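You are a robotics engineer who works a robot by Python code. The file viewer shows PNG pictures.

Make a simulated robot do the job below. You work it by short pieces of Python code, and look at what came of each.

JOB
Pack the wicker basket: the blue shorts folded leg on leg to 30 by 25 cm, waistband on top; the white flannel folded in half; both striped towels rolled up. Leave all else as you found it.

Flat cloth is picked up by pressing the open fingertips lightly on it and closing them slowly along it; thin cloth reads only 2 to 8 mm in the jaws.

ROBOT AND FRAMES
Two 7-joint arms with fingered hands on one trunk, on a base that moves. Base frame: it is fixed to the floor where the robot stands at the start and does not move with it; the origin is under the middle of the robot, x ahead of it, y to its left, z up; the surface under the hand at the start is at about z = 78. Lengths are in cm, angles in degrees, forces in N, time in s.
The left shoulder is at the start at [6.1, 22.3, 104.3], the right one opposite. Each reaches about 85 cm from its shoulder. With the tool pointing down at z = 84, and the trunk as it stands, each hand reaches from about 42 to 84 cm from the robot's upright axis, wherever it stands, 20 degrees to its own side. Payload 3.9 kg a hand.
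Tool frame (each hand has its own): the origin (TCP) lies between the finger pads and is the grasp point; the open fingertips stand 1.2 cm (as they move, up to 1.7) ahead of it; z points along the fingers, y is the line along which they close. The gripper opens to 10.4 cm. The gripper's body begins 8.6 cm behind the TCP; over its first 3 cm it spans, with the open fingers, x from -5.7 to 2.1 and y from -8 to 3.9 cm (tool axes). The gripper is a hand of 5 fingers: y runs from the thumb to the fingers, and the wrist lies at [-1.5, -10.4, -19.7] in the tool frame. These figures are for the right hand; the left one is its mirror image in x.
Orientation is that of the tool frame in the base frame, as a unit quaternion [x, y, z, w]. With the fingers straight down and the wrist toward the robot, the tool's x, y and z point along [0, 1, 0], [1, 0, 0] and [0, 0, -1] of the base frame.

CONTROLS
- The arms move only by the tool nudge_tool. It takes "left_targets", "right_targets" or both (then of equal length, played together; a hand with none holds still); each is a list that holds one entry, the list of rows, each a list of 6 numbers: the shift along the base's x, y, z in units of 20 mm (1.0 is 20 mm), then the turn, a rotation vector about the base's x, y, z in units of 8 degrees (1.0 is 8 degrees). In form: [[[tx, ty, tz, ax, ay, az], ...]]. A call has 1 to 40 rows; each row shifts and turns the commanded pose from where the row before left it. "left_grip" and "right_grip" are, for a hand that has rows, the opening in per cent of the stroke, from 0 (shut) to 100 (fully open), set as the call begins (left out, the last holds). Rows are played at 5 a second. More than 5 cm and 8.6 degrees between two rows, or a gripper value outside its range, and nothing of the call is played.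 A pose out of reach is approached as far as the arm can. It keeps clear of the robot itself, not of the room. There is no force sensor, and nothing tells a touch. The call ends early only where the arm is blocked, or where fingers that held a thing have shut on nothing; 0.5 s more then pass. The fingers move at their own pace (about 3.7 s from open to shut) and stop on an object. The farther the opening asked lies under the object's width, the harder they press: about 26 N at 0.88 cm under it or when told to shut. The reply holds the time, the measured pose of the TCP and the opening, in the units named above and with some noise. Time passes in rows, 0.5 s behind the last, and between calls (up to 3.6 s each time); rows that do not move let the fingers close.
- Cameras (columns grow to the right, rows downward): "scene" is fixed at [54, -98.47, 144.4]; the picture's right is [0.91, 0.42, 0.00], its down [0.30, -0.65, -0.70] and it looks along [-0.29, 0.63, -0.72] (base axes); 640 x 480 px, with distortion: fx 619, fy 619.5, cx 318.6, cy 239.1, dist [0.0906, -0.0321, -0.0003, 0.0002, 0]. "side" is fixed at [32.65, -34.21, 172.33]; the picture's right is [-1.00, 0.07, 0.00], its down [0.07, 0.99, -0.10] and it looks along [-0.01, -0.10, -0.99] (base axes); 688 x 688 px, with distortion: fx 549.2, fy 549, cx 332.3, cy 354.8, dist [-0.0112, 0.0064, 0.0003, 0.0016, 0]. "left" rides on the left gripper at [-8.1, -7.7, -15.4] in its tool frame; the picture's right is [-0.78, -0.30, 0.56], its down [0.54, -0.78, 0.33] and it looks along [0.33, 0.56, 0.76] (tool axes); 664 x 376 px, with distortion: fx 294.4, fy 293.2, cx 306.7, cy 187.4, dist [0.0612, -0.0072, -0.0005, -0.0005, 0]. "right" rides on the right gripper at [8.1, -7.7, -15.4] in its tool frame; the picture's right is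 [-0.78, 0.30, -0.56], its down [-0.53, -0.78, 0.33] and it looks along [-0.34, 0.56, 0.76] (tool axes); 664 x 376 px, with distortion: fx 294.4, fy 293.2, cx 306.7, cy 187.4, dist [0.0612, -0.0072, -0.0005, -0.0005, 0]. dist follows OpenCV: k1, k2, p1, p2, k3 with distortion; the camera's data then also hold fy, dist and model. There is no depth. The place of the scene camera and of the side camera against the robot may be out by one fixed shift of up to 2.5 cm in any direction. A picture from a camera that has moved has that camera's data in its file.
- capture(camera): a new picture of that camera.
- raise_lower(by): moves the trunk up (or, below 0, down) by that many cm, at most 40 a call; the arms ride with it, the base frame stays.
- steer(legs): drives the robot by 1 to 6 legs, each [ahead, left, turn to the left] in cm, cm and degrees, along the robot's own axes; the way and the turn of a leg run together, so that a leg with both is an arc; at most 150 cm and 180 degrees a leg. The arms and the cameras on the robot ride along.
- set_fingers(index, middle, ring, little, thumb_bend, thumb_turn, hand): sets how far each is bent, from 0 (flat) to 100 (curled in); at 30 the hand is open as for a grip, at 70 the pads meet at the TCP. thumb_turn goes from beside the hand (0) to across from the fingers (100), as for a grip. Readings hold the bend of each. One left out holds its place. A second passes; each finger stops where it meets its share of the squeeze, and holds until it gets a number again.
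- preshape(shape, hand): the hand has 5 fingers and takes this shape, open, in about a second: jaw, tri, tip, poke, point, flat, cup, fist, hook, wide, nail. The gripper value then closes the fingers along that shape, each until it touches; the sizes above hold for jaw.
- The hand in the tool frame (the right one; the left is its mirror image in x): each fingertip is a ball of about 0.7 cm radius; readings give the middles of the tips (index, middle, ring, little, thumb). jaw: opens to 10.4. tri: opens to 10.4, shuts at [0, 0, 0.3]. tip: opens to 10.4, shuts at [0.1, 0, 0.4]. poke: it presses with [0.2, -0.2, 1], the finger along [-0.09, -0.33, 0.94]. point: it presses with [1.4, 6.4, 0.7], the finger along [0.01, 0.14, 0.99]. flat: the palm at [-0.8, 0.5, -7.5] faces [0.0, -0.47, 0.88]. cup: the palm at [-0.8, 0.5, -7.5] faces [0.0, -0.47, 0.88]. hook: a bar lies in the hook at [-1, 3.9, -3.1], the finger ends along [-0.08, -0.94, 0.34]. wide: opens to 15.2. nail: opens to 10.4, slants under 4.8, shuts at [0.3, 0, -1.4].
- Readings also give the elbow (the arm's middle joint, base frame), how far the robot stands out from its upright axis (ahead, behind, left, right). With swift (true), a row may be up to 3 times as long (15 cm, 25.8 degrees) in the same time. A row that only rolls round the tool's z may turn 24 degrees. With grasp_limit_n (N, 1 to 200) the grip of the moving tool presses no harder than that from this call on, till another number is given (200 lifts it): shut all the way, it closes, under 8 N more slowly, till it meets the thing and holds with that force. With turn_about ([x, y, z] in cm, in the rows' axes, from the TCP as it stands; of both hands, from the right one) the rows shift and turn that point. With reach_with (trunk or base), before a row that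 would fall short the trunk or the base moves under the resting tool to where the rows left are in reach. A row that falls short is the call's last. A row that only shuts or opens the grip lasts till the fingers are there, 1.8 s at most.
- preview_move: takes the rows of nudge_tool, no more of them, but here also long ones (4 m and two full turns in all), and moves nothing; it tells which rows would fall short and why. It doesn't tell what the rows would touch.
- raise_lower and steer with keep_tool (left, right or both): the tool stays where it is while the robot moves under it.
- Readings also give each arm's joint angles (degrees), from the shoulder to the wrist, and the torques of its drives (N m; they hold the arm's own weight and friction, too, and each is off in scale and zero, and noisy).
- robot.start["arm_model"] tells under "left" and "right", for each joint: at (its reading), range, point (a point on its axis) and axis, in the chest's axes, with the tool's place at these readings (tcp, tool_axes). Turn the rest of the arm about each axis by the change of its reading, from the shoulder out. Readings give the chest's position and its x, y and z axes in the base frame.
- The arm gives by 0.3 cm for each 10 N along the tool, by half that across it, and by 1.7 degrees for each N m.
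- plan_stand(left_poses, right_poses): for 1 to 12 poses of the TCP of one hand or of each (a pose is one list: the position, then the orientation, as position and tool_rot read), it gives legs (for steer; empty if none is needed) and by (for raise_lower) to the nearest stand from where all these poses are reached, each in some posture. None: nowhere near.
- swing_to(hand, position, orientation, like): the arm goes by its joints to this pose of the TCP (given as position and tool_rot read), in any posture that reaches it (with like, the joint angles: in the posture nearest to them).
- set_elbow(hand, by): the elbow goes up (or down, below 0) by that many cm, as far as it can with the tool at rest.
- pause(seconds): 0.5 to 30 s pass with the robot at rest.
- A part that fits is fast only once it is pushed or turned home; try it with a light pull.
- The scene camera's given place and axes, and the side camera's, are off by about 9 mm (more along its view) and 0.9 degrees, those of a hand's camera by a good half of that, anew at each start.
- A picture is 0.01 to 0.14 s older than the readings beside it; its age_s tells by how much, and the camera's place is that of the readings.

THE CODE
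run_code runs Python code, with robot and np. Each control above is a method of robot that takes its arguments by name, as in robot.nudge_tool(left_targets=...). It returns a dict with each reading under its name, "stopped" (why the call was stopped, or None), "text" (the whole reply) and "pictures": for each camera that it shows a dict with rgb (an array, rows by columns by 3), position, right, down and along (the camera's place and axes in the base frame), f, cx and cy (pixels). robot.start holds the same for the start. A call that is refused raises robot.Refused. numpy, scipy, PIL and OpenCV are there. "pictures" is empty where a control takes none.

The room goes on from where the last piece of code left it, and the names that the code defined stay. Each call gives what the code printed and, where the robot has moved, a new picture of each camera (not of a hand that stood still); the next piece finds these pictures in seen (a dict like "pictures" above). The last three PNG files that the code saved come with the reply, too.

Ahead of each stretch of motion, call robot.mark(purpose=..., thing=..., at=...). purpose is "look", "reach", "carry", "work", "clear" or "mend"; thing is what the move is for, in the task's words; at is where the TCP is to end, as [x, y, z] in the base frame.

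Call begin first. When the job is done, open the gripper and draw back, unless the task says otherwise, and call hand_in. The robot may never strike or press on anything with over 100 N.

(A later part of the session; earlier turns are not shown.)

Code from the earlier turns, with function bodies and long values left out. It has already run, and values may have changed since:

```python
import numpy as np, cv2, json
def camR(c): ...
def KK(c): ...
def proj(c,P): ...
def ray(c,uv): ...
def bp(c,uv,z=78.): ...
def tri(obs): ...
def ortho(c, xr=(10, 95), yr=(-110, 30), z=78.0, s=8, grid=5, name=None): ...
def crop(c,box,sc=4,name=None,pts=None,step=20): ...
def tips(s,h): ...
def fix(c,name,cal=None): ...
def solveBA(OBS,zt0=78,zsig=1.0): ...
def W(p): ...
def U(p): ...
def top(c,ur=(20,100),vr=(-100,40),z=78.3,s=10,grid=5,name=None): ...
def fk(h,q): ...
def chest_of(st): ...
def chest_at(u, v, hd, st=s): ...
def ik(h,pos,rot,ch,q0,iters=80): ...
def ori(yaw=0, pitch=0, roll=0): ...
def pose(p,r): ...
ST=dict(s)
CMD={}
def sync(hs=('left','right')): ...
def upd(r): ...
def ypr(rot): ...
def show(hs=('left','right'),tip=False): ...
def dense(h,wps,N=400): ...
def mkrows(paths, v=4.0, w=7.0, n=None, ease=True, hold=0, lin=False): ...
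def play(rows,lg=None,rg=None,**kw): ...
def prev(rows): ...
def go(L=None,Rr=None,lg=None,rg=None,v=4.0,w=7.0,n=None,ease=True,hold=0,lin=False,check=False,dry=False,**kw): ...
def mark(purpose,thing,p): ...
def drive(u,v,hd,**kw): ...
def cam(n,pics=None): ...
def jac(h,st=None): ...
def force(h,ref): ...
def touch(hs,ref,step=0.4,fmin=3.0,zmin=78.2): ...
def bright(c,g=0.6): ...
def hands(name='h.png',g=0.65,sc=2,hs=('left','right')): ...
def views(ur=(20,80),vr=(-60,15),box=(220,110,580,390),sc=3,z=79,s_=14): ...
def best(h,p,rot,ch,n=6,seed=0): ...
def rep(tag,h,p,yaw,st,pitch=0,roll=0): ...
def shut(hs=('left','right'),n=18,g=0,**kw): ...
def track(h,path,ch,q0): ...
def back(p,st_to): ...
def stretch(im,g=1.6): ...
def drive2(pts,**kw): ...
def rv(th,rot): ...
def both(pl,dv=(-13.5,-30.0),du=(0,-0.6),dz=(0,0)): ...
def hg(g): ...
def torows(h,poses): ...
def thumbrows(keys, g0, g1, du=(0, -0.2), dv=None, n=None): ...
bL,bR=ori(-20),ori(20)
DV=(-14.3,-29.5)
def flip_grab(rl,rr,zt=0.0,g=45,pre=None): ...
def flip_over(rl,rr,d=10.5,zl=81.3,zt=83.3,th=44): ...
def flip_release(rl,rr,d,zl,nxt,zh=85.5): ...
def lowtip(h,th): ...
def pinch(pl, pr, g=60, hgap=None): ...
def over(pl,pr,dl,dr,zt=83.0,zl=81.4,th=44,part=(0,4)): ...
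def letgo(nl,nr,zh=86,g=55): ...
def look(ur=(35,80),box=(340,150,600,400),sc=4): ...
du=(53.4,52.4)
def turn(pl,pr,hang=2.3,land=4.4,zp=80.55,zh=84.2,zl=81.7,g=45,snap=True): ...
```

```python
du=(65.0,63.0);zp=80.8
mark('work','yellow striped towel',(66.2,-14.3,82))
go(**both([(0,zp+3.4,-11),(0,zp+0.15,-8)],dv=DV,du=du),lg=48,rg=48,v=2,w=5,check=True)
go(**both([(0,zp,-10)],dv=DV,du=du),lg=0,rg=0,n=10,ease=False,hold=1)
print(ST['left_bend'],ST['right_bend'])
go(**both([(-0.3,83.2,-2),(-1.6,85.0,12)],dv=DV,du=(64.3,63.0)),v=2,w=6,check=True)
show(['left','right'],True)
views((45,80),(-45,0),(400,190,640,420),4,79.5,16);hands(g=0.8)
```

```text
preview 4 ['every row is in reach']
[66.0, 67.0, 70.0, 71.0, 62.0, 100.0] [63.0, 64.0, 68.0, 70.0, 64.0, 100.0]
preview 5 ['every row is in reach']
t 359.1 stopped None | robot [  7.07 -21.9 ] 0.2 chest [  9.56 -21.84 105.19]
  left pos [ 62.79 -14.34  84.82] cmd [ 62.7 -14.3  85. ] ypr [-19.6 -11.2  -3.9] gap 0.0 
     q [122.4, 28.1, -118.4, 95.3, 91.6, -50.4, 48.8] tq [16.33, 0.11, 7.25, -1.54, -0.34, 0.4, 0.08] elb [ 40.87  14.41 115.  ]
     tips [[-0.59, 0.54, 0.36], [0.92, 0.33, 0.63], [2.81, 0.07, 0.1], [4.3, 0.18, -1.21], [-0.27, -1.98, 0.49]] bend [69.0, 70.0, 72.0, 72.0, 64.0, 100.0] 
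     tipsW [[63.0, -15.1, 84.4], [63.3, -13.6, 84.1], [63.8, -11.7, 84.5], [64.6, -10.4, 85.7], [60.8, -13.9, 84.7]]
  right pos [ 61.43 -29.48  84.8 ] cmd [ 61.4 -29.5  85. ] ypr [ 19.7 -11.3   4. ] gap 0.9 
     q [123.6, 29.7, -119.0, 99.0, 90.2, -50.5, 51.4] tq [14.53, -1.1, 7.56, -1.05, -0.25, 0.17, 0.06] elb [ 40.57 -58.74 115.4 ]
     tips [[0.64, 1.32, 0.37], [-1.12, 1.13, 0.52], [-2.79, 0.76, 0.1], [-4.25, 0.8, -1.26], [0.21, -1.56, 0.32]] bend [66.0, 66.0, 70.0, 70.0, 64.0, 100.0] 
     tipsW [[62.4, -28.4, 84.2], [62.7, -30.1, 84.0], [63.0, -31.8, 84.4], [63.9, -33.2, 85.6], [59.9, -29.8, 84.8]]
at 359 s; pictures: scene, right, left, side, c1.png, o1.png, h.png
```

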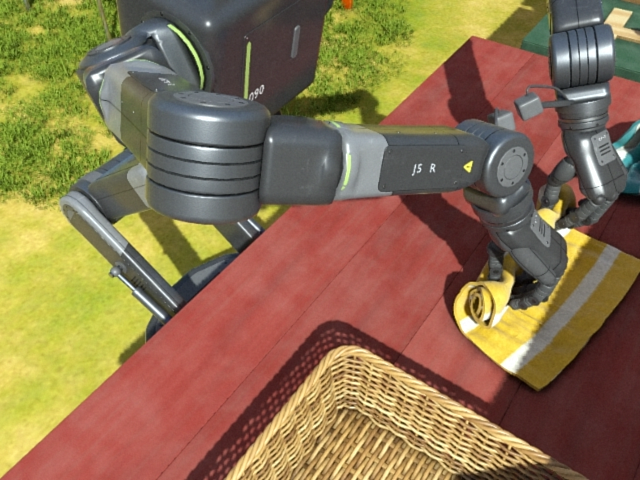

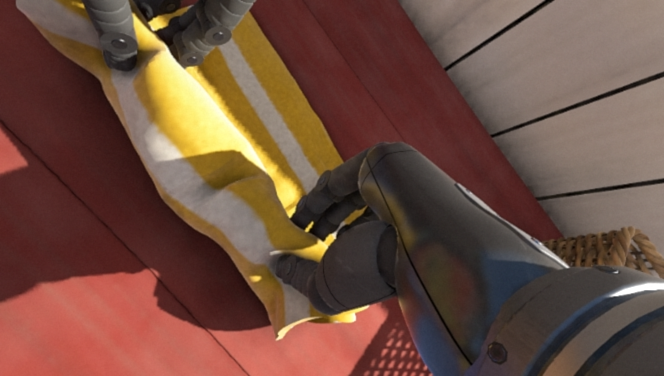

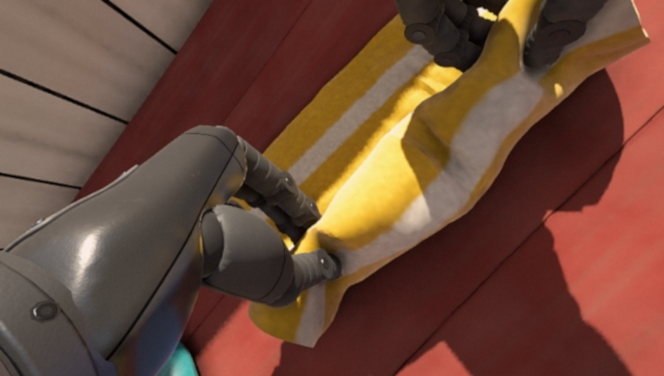

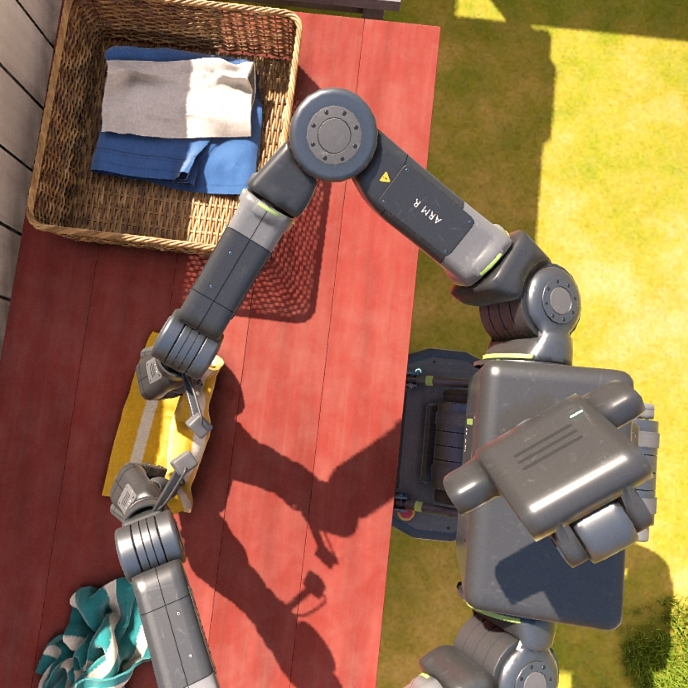

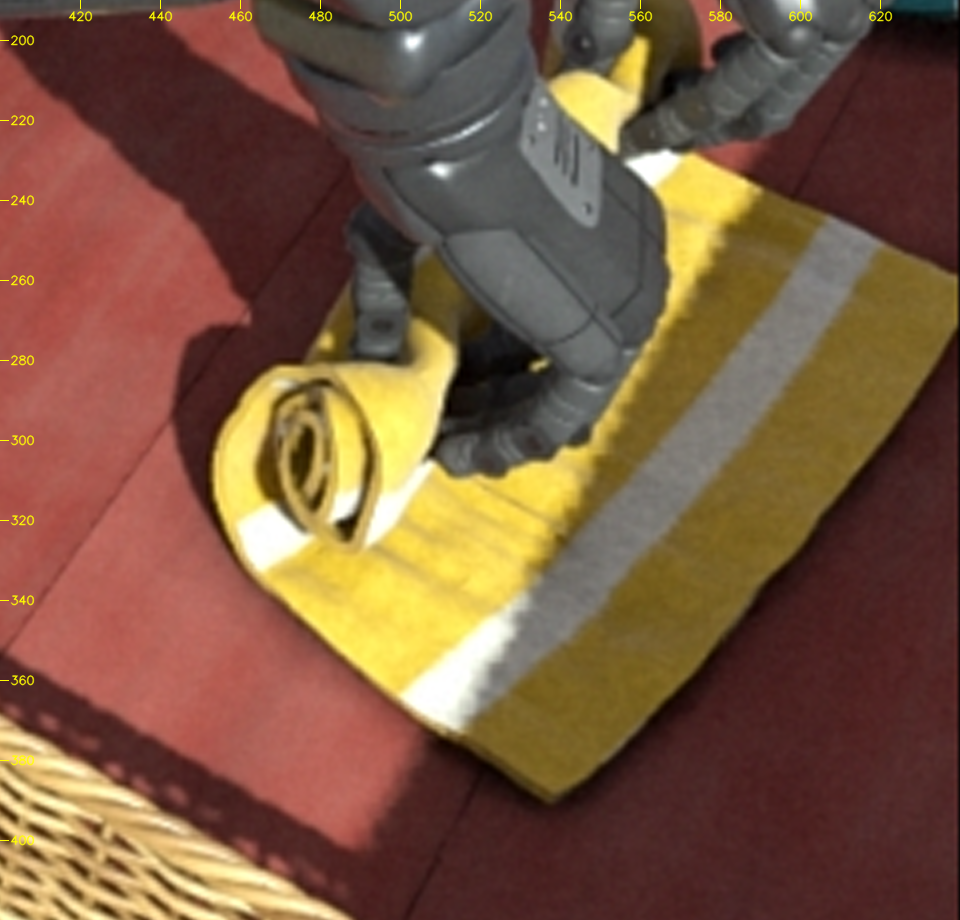

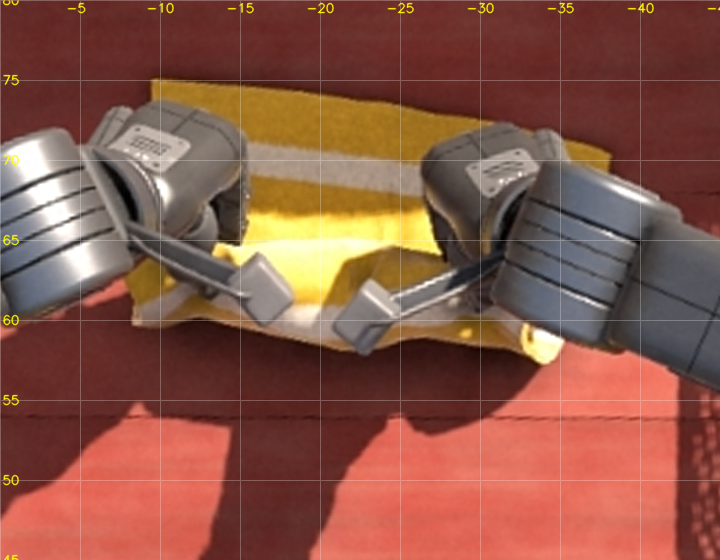

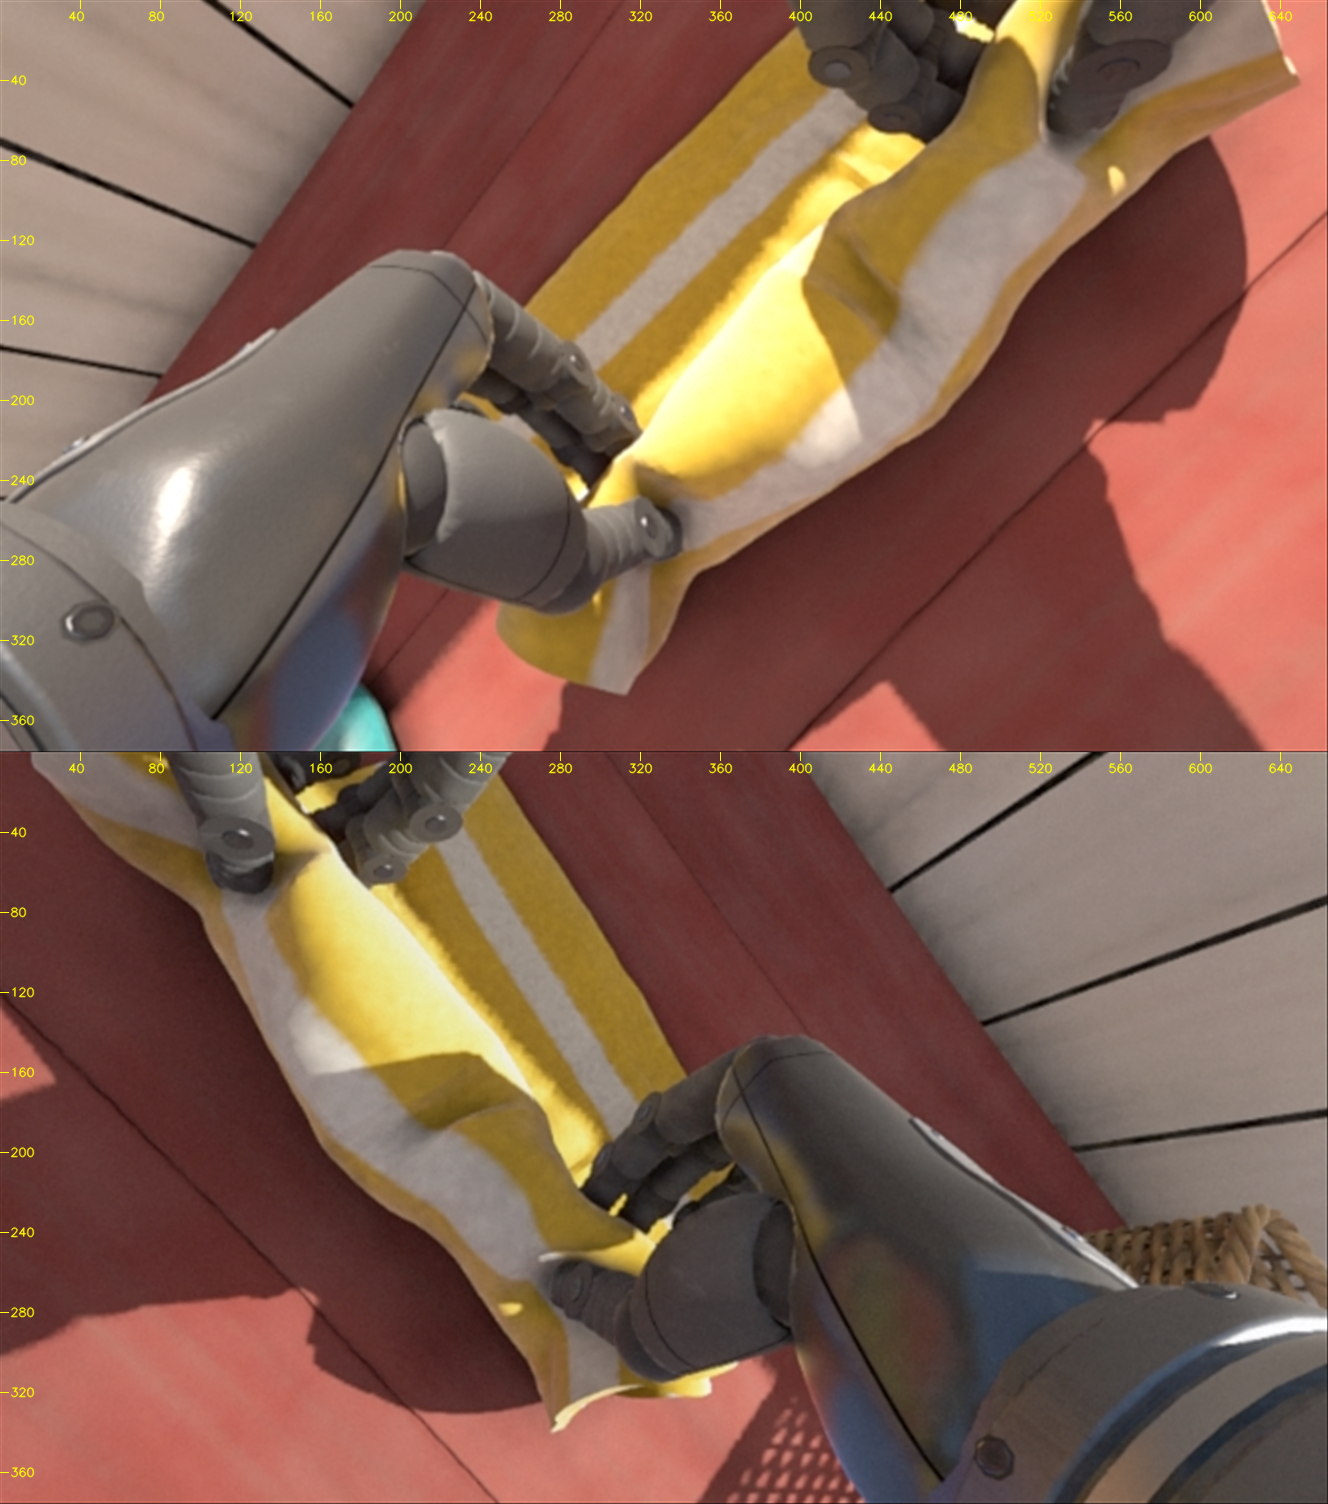

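```python
du=(64.3,63.0)
go(**both([(-0.9,84.2,22),(1.2,83.5,35),(2.8,82.1,44)],dv=DV,du=du),v=2,w=6,check=True)
crop(cam('scene'),(400,190,640,420),4,'c0.png')
def letgo2(nl,nr,zh=87,g=48):
    W_=[]
    for h,nx,v,b in(('left',nl,DV[0],bL),('right',nr,DV[1],bR)):
        p=U(CMD[h][0])
        W_.append([((p[0]+0.2,v,p[2]+0.5),rv(40,b)),((p[0]+0.6,v,p[2]+1.8),rv(28,b)),((p[0]+0.5,v,zh-0.3),rv(8,b)),((nx,v,zh),rv(-12,b))])
    return go(L=W_[0],Rr=W_[1],lg=g,rg=g,v=1.4,w=5,check=True)
letgo2(66.5,65.2)
look(ur=(45,80),box=(400,190,640,420))
```

```text
preview 7 ['every row is in reach']
preview 13 ['every row is in reach']
t 364.4 stopped None | robot [  7.07 -21.9 ] 0.2 chest [  9.68 -21.83 104.83]
  left pos [ 66.61 -14.34  86.85] cmd [ 66.5 -14.3  87. ] ypr [-19.6  11.6   4.2] gap 5.12 
     q [125.4, 30.2, -122.0, 106.4, 52.8, -45.8, 77.0] tq [14.69, -1.22, 6.78, -2.21, -0.6, 0.21, -0.01] elb [ 40.04  15.58 115.6 ]
  right pos [ 65.19 -29.51  86.78] cmd [ 65.2 -29.5  87. ] ypr [19.8 11.3 -4. ] gap 5.05 
     q [127.4, 31.3, -123.9, 110.0, 51.5, -46.0, 80.0] tq [14.0, -0.95, 7.13, -1.16, -0.78, 0.09, 0.0] elb [ 39.61 -59.63 116.3 ]
at 364 s; pictures: scene, right, left, side, c1.png, o1.png, h.png
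```

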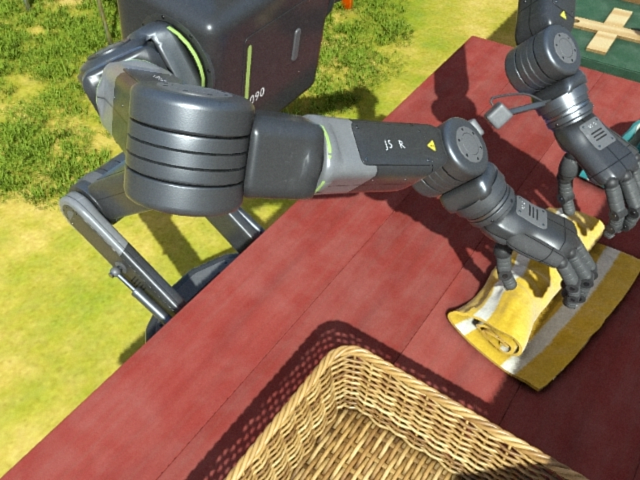

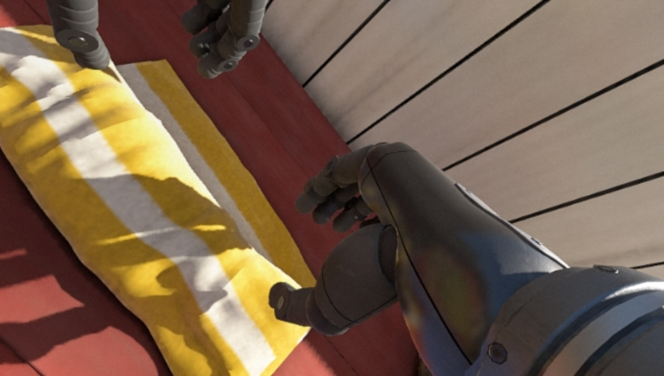

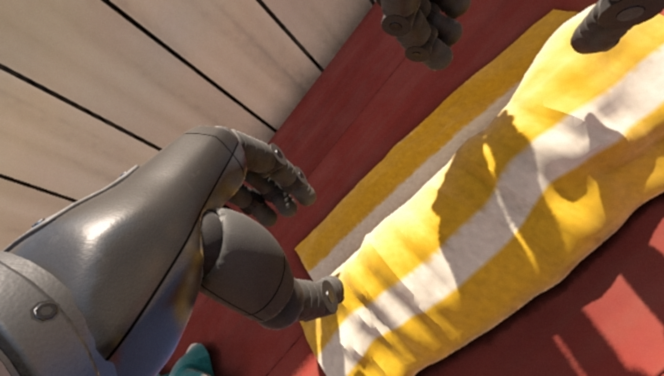

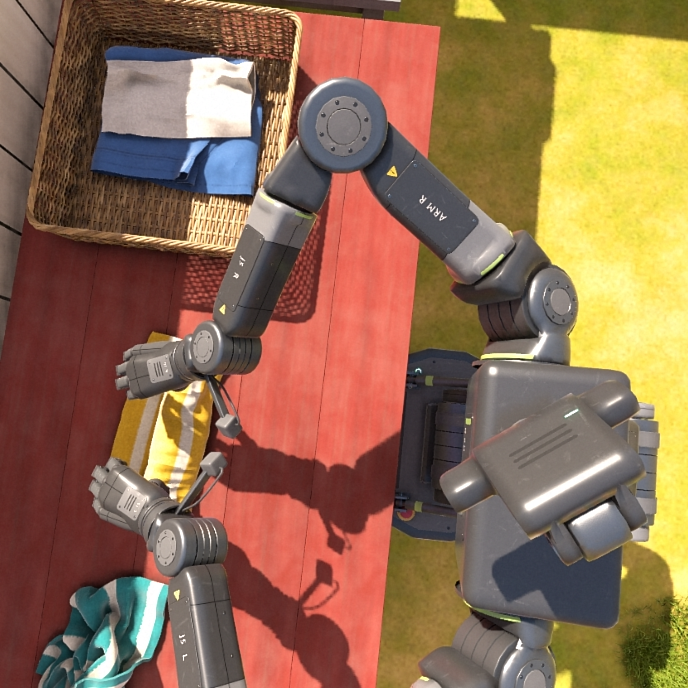

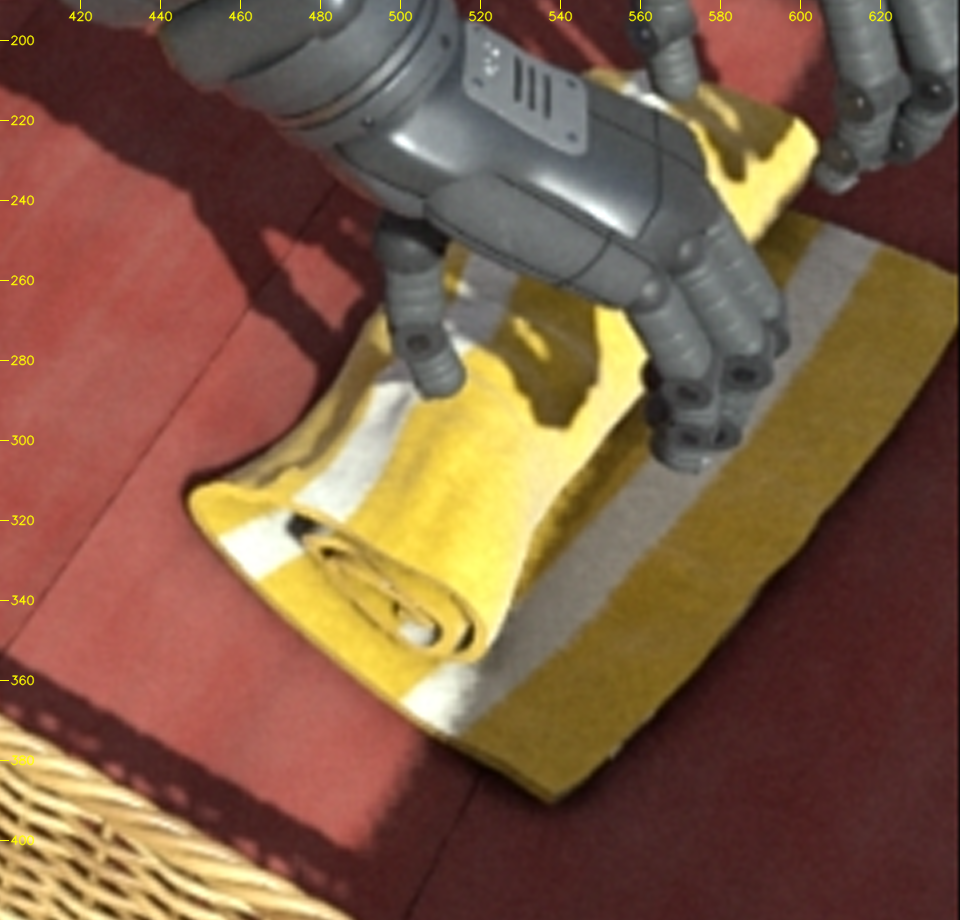

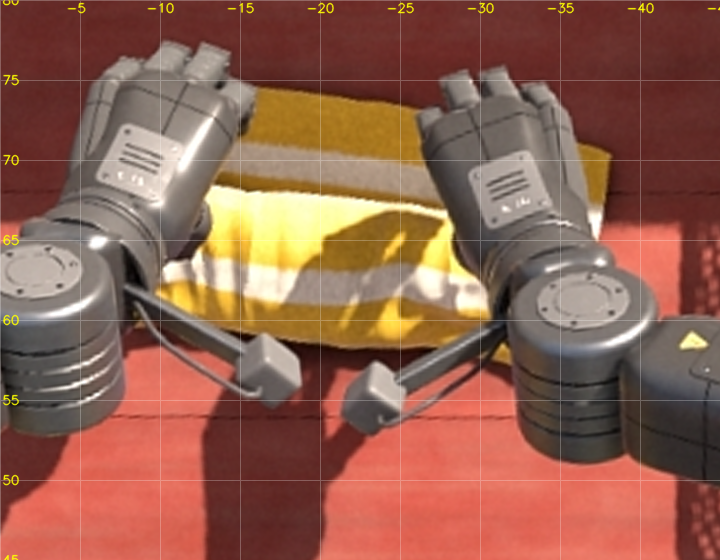

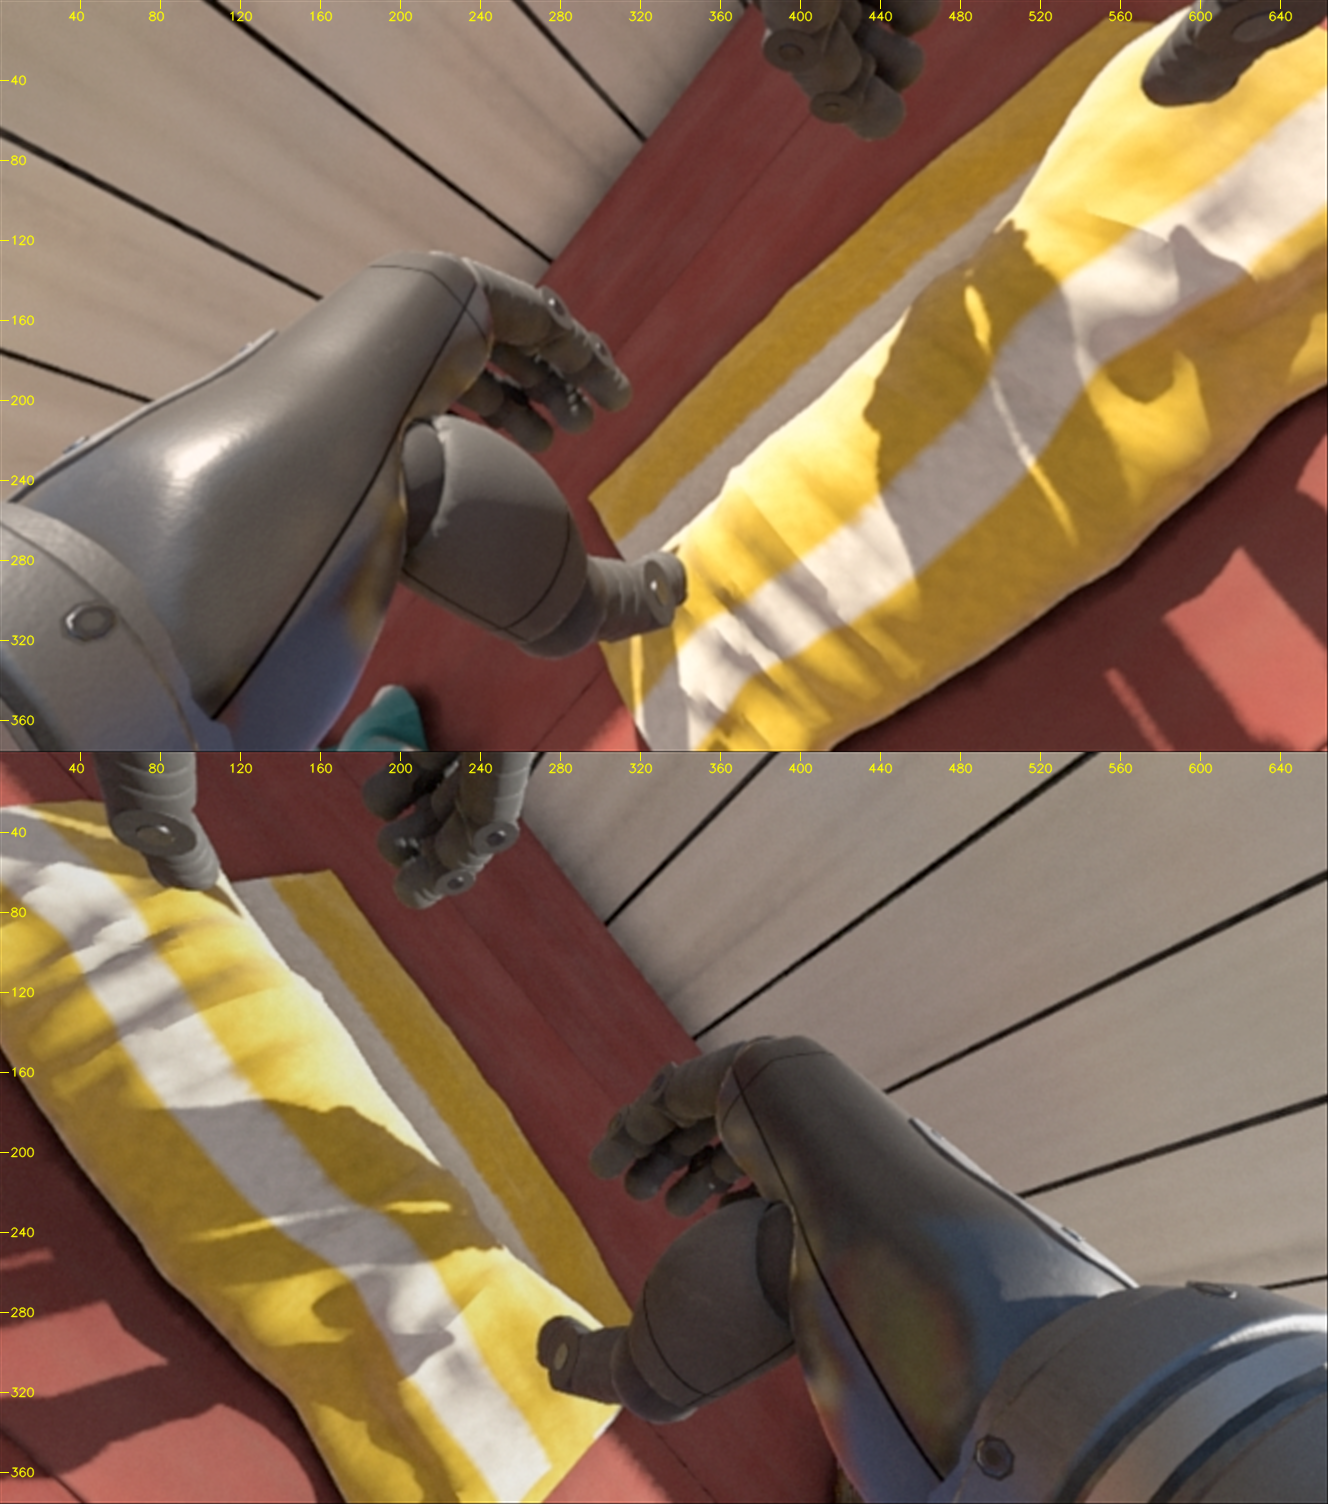

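```python
du=(62.6,61.1);zp=80.45
mark('work','yellow striped towel',(69.6,-14.3,82))
go(**both([(0.8,85.2,-16),(0,zp+0.55,-20)],dv=DV,du=du),lg=45,rg=45,v=2,w=5,check=True)
go(**both([(0,zp,-20)],dv=DV,du=du),lg=0,rg=0,n=10,ease=False,hold=1)
print(ST['left_bend'],ST['right_bend'])
crop(cam('scene'),(400,190,640,420),4,'c0.png')
go(**both([(0.2,83.2,-8),(1.0,85.3,10)],dv=DV,du=du),v=2,w=6,check=True)
show(['left','right'],True)
crop(cam('scene'),(400,190,640,420),4,'c1.png');hands(g=0.8)
```

```text
preview 5 ['every row is in reach']
[65.0, 66.0, 70.0, 71.0, 66.0, 100.0] [66.0, 67.0, 71.0, 72.0, 67.0, 100.0]
preview 6 ['every row is in reach']
t 373.0 stopped None | robot [  7.07 -21.9 ] 0.2 chest [  9.69 -21.85 104.85]
  left pos [ 63.65 -14.39  85.21] cmd [ 63.6 -14.3  85.3] ypr [-19.6  -9.1  -3.1] gap 0.12 
     q [126.0, 26.7, -122.2, 95.5, 92.0, -47.0, 50.1] tq [16.41, -0.47, 6.63, -2.01, -0.39, 0.39, 0.09] elb [ 40.68  13.76 116.3 ]
     tips [[-1.12, 0.8, 0.3], [1.31, 0.68, 0.4], [2.67, 0.28, -0.03], [4.34, 0.38, -1.24], [-0.17, -1.5, 0.42]] bend [70.0, 69.0, 71.0, 71.0, 67.0, 100.0] 
     tipsW [[64.0, -15.7, 84.8], [64.7, -13.4, 84.6], [64.8, -12.0, 85.1], [65.7, -10.4, 86.1], [62.1, -14.0, 85.0]]
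  right pos [ 62.08 -29.5   85.21] cmd [ 62.1 -29.5  85.3] ypr [19.9 -9.1  3.4] gap 0.0 
     q [126.6, 29.1, -121.8, 99.7, 89.8, -47.6, 52.7] tq [14.94, -1.04, 7.27, -0.86, -0.55, 0.24, 0.09] elb [ 40.32 -58.48 116.3 ]
     tips [[0.67, 0.69, 0.5], [-1.05, 0.79, 0.4], [-2.8, 0.04, 0.06], [-4.32, 0.22, -1.22], [0.16, -1.28, 0.35]] bend [68.0, 69.0, 71.0, 72.0, 68.0, 100.0] 
     tipsW [[62.4, -28.6, 84.6], [63.1, -30.2, 84.6], [63.1, -32.1, 85.0], [64.0, -33.5, 86.1], [60.8, -29.8, 85.1]]
at 373 s; pictures: scene, right, left, side, c0.png, c1.png, h.png
```

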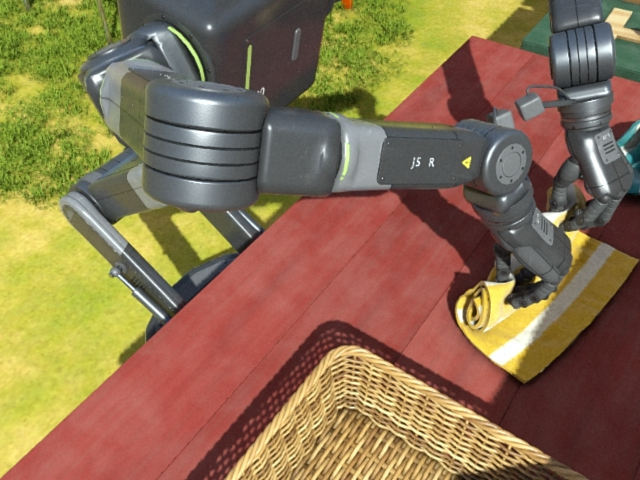

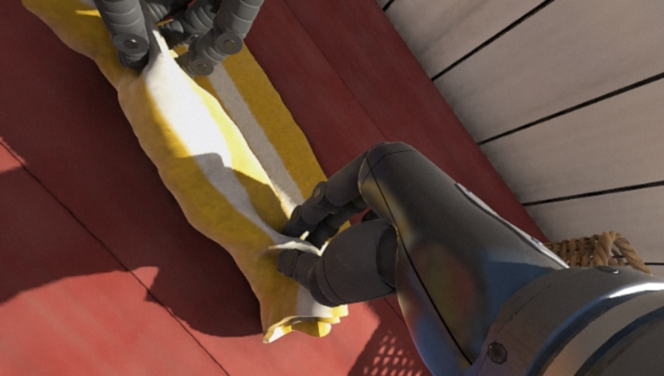

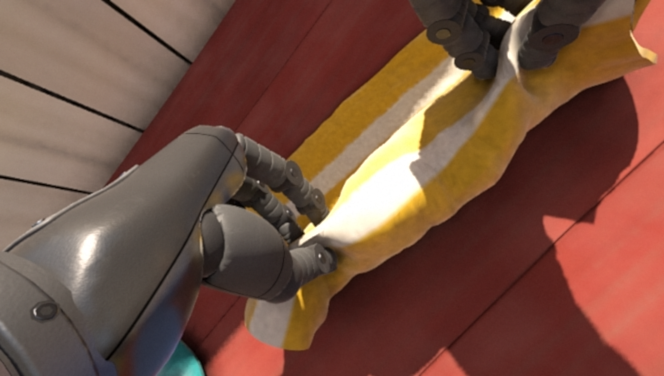

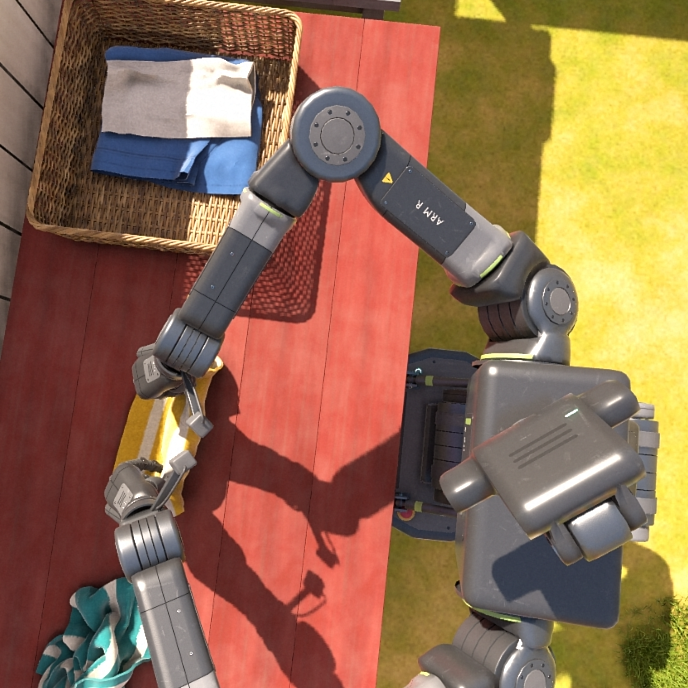

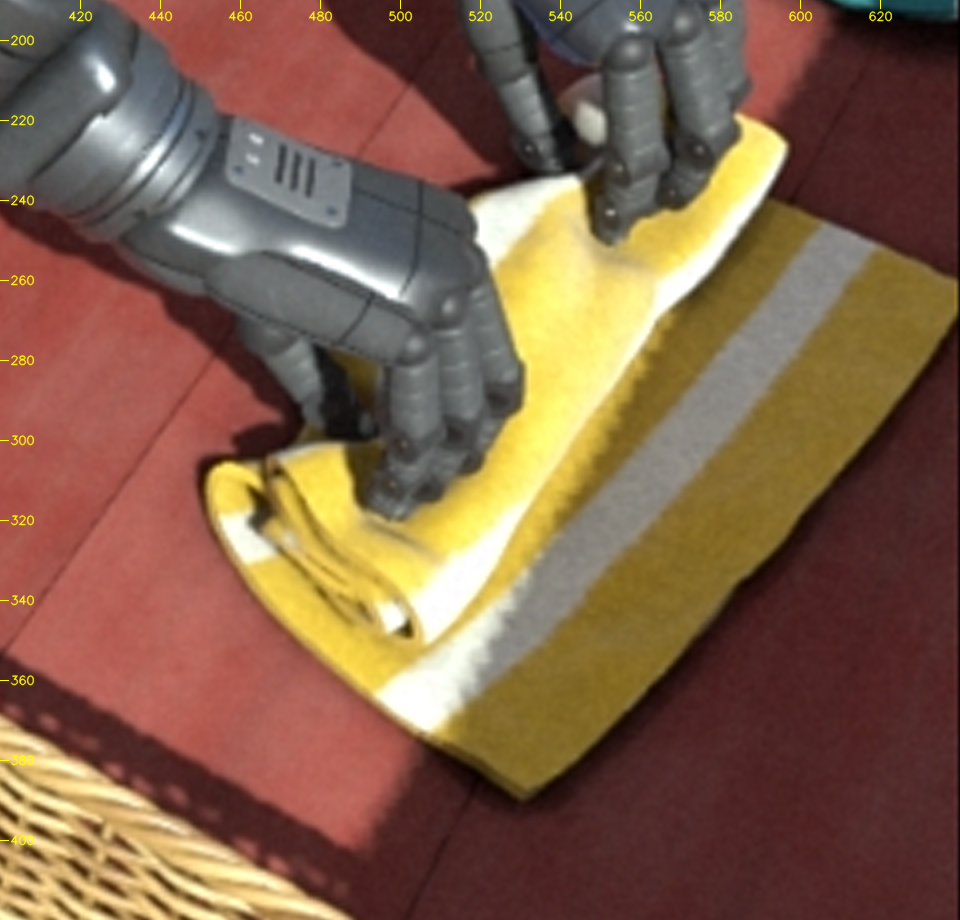

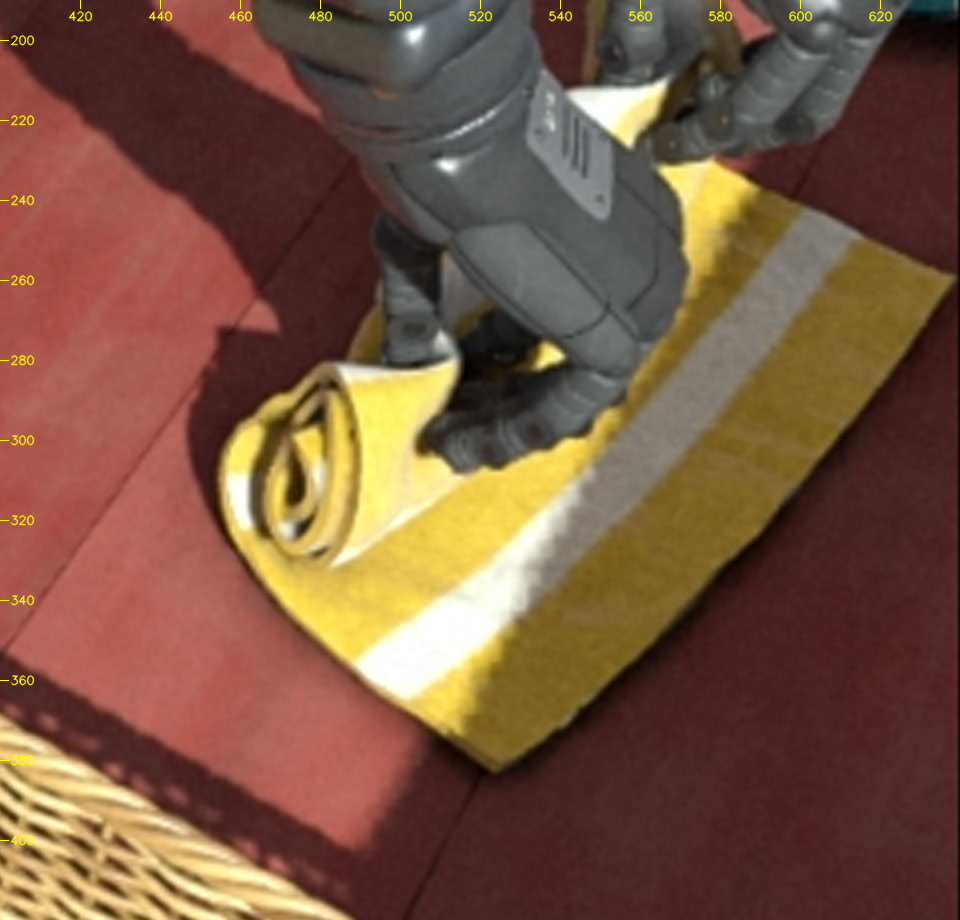

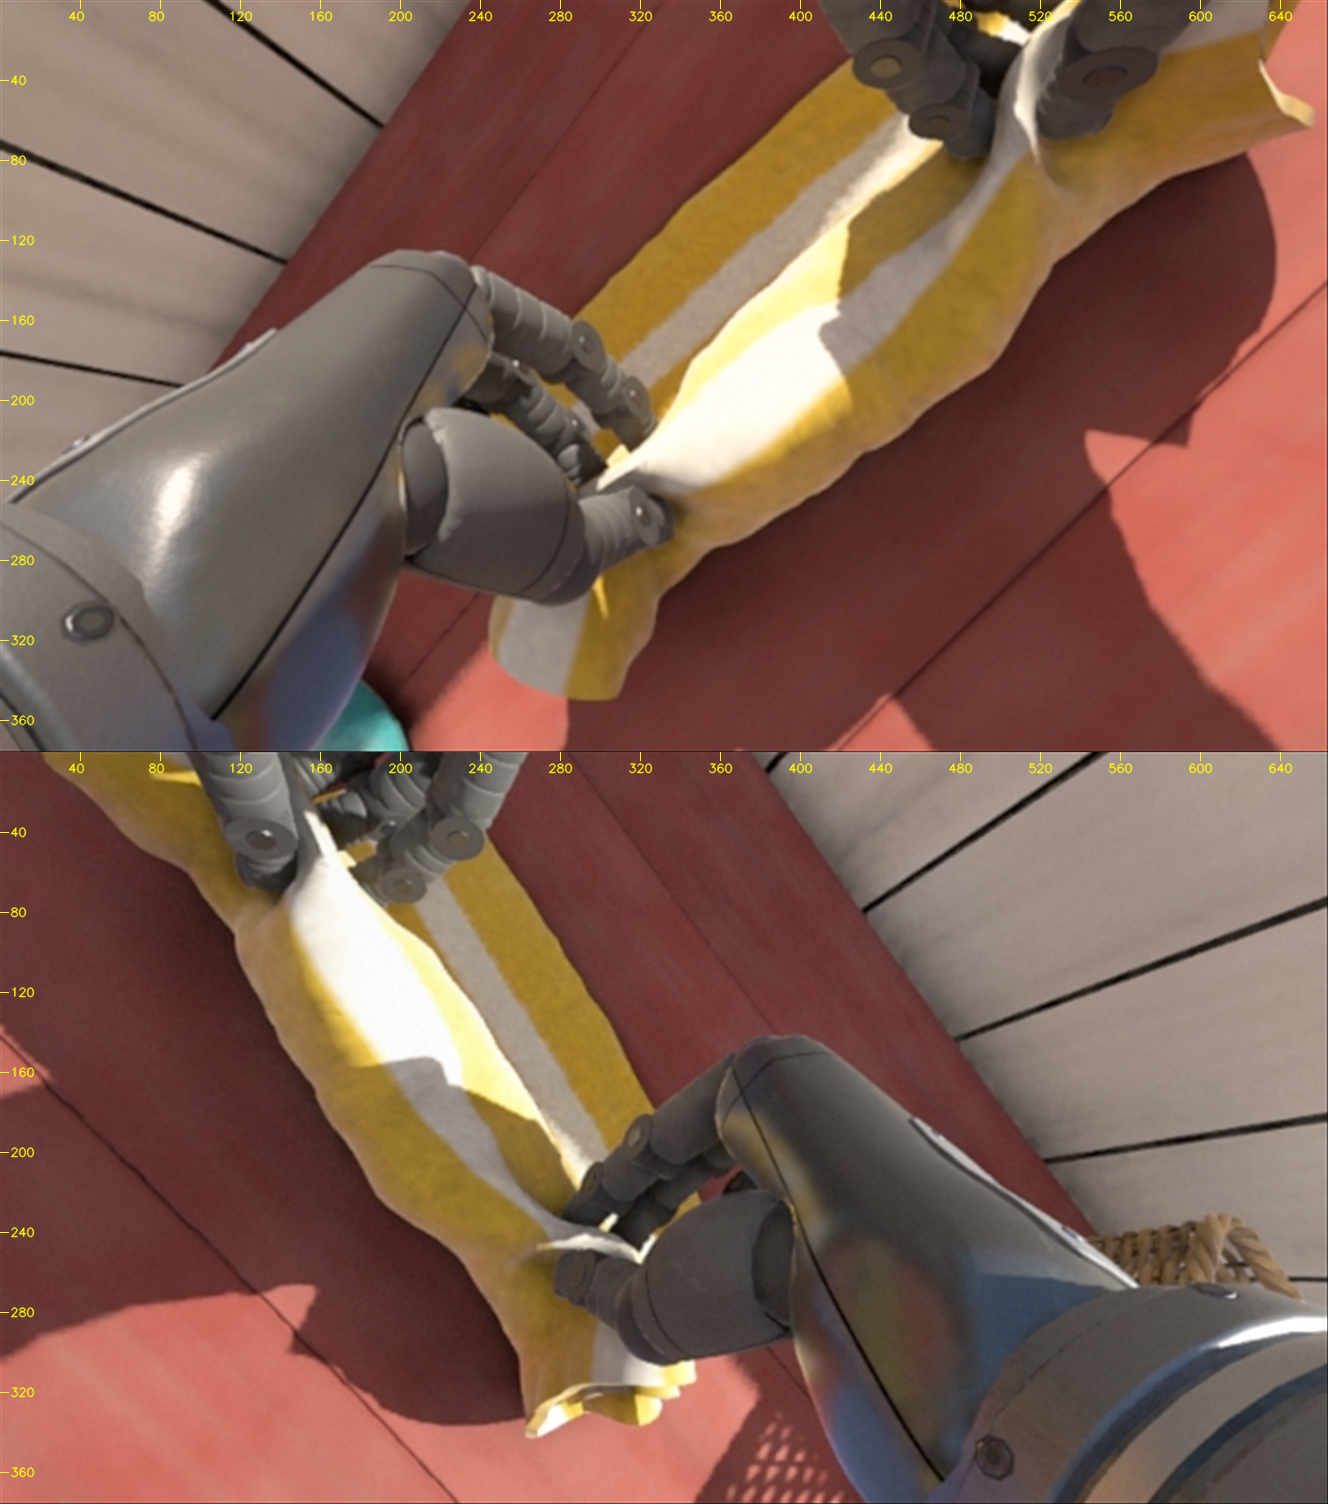

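```python
mark('carry','yellow striped towel',(65,-14.3,108))
go(L=[((65.0,-14.3,92),rv(14,bL)),((66.5,-14.3,108),rv(16,bL))],Rr=[((64.3,-29.5,92),rv(14,bR)),((66.5,-29.5,108),rv(16,bR))],v=2.2,check=True)
show(['left','right'],True)
crop(cam('scene'),(400,40,640,400),3,'c1.png');top(cam('side'),(20,95),(-112,-45),s=12,name='o1.png',z=81);hands(g=0.8)
```

```text
preview 13 ['every row is in reach']
t 376.2 stopped None | robot [  7.07 -21.9 ] 0.2 chest [  9.67 -21.83 104.93]
  left pos [ 66.54 -14.33 107.86] cmd [ 66.5 -14.3 108. ] ypr [-19.5 -14.6  -5.1] gap 0.0 
     q [135.8, 17.8, -107.1, 61.3, 118.1, -79.2, 23.0] tq [16.64, 0.85, 5.68, -3.09, -0.14, 0.38, 0.07] elb [ 39.36   8.75 122.3 ]
     tips [[-0.34, 1.01, 0.45], [1.27, 0.56, 0.36], [2.77, 0.13, -0.03], [4.28, 0.31, -1.21], [-0.12, -1.42, 0.49]] bend [67.0, 70.0, 71.0, 72.0, 68.0, 100.0] 
     tipsW [[67.2, -15.0, 107.2], [67.4, -13.3, 107.3], [67.6, -11.8, 107.6], [68.6, -10.4, 108.6], [65.1, -14.0, 107.8]]
  right pos [ 66.5  -29.45 107.81] cmd [ 66.5 -29.5 108. ] ypr [ 19.6 -14.8   5.1] gap 0.0 
     q [135.4, 18.7, -106.2, 61.9, 117.1, -79.8, 23.4] tq [16.07, -0.06, 6.26, -1.48, -0.17, 0.25, 0.08] elb [ 39.57 -52.72 122.1 ]
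     tips [[0.67, 0.69, 0.5], [-1.05, 0.79, 0.4], [-2.8, 0.04, 0.06], [-4.32, 0.22, -1.22], [0.16, -1.28, 0.35]] bend [68.0, 69.0, 71.0, 72.0, 68.0, 100.0] 
     tipsW [[66.8, -28.6, 107.2], [67.5, -30.2, 107.1], [67.5, -32.1, 107.5], [68.5, -33.4, 108.5], [65.2, -29.7, 107.8]]
at 378 s; pictures: scene, right, left, side, c1.png, o1.png, h.png
```

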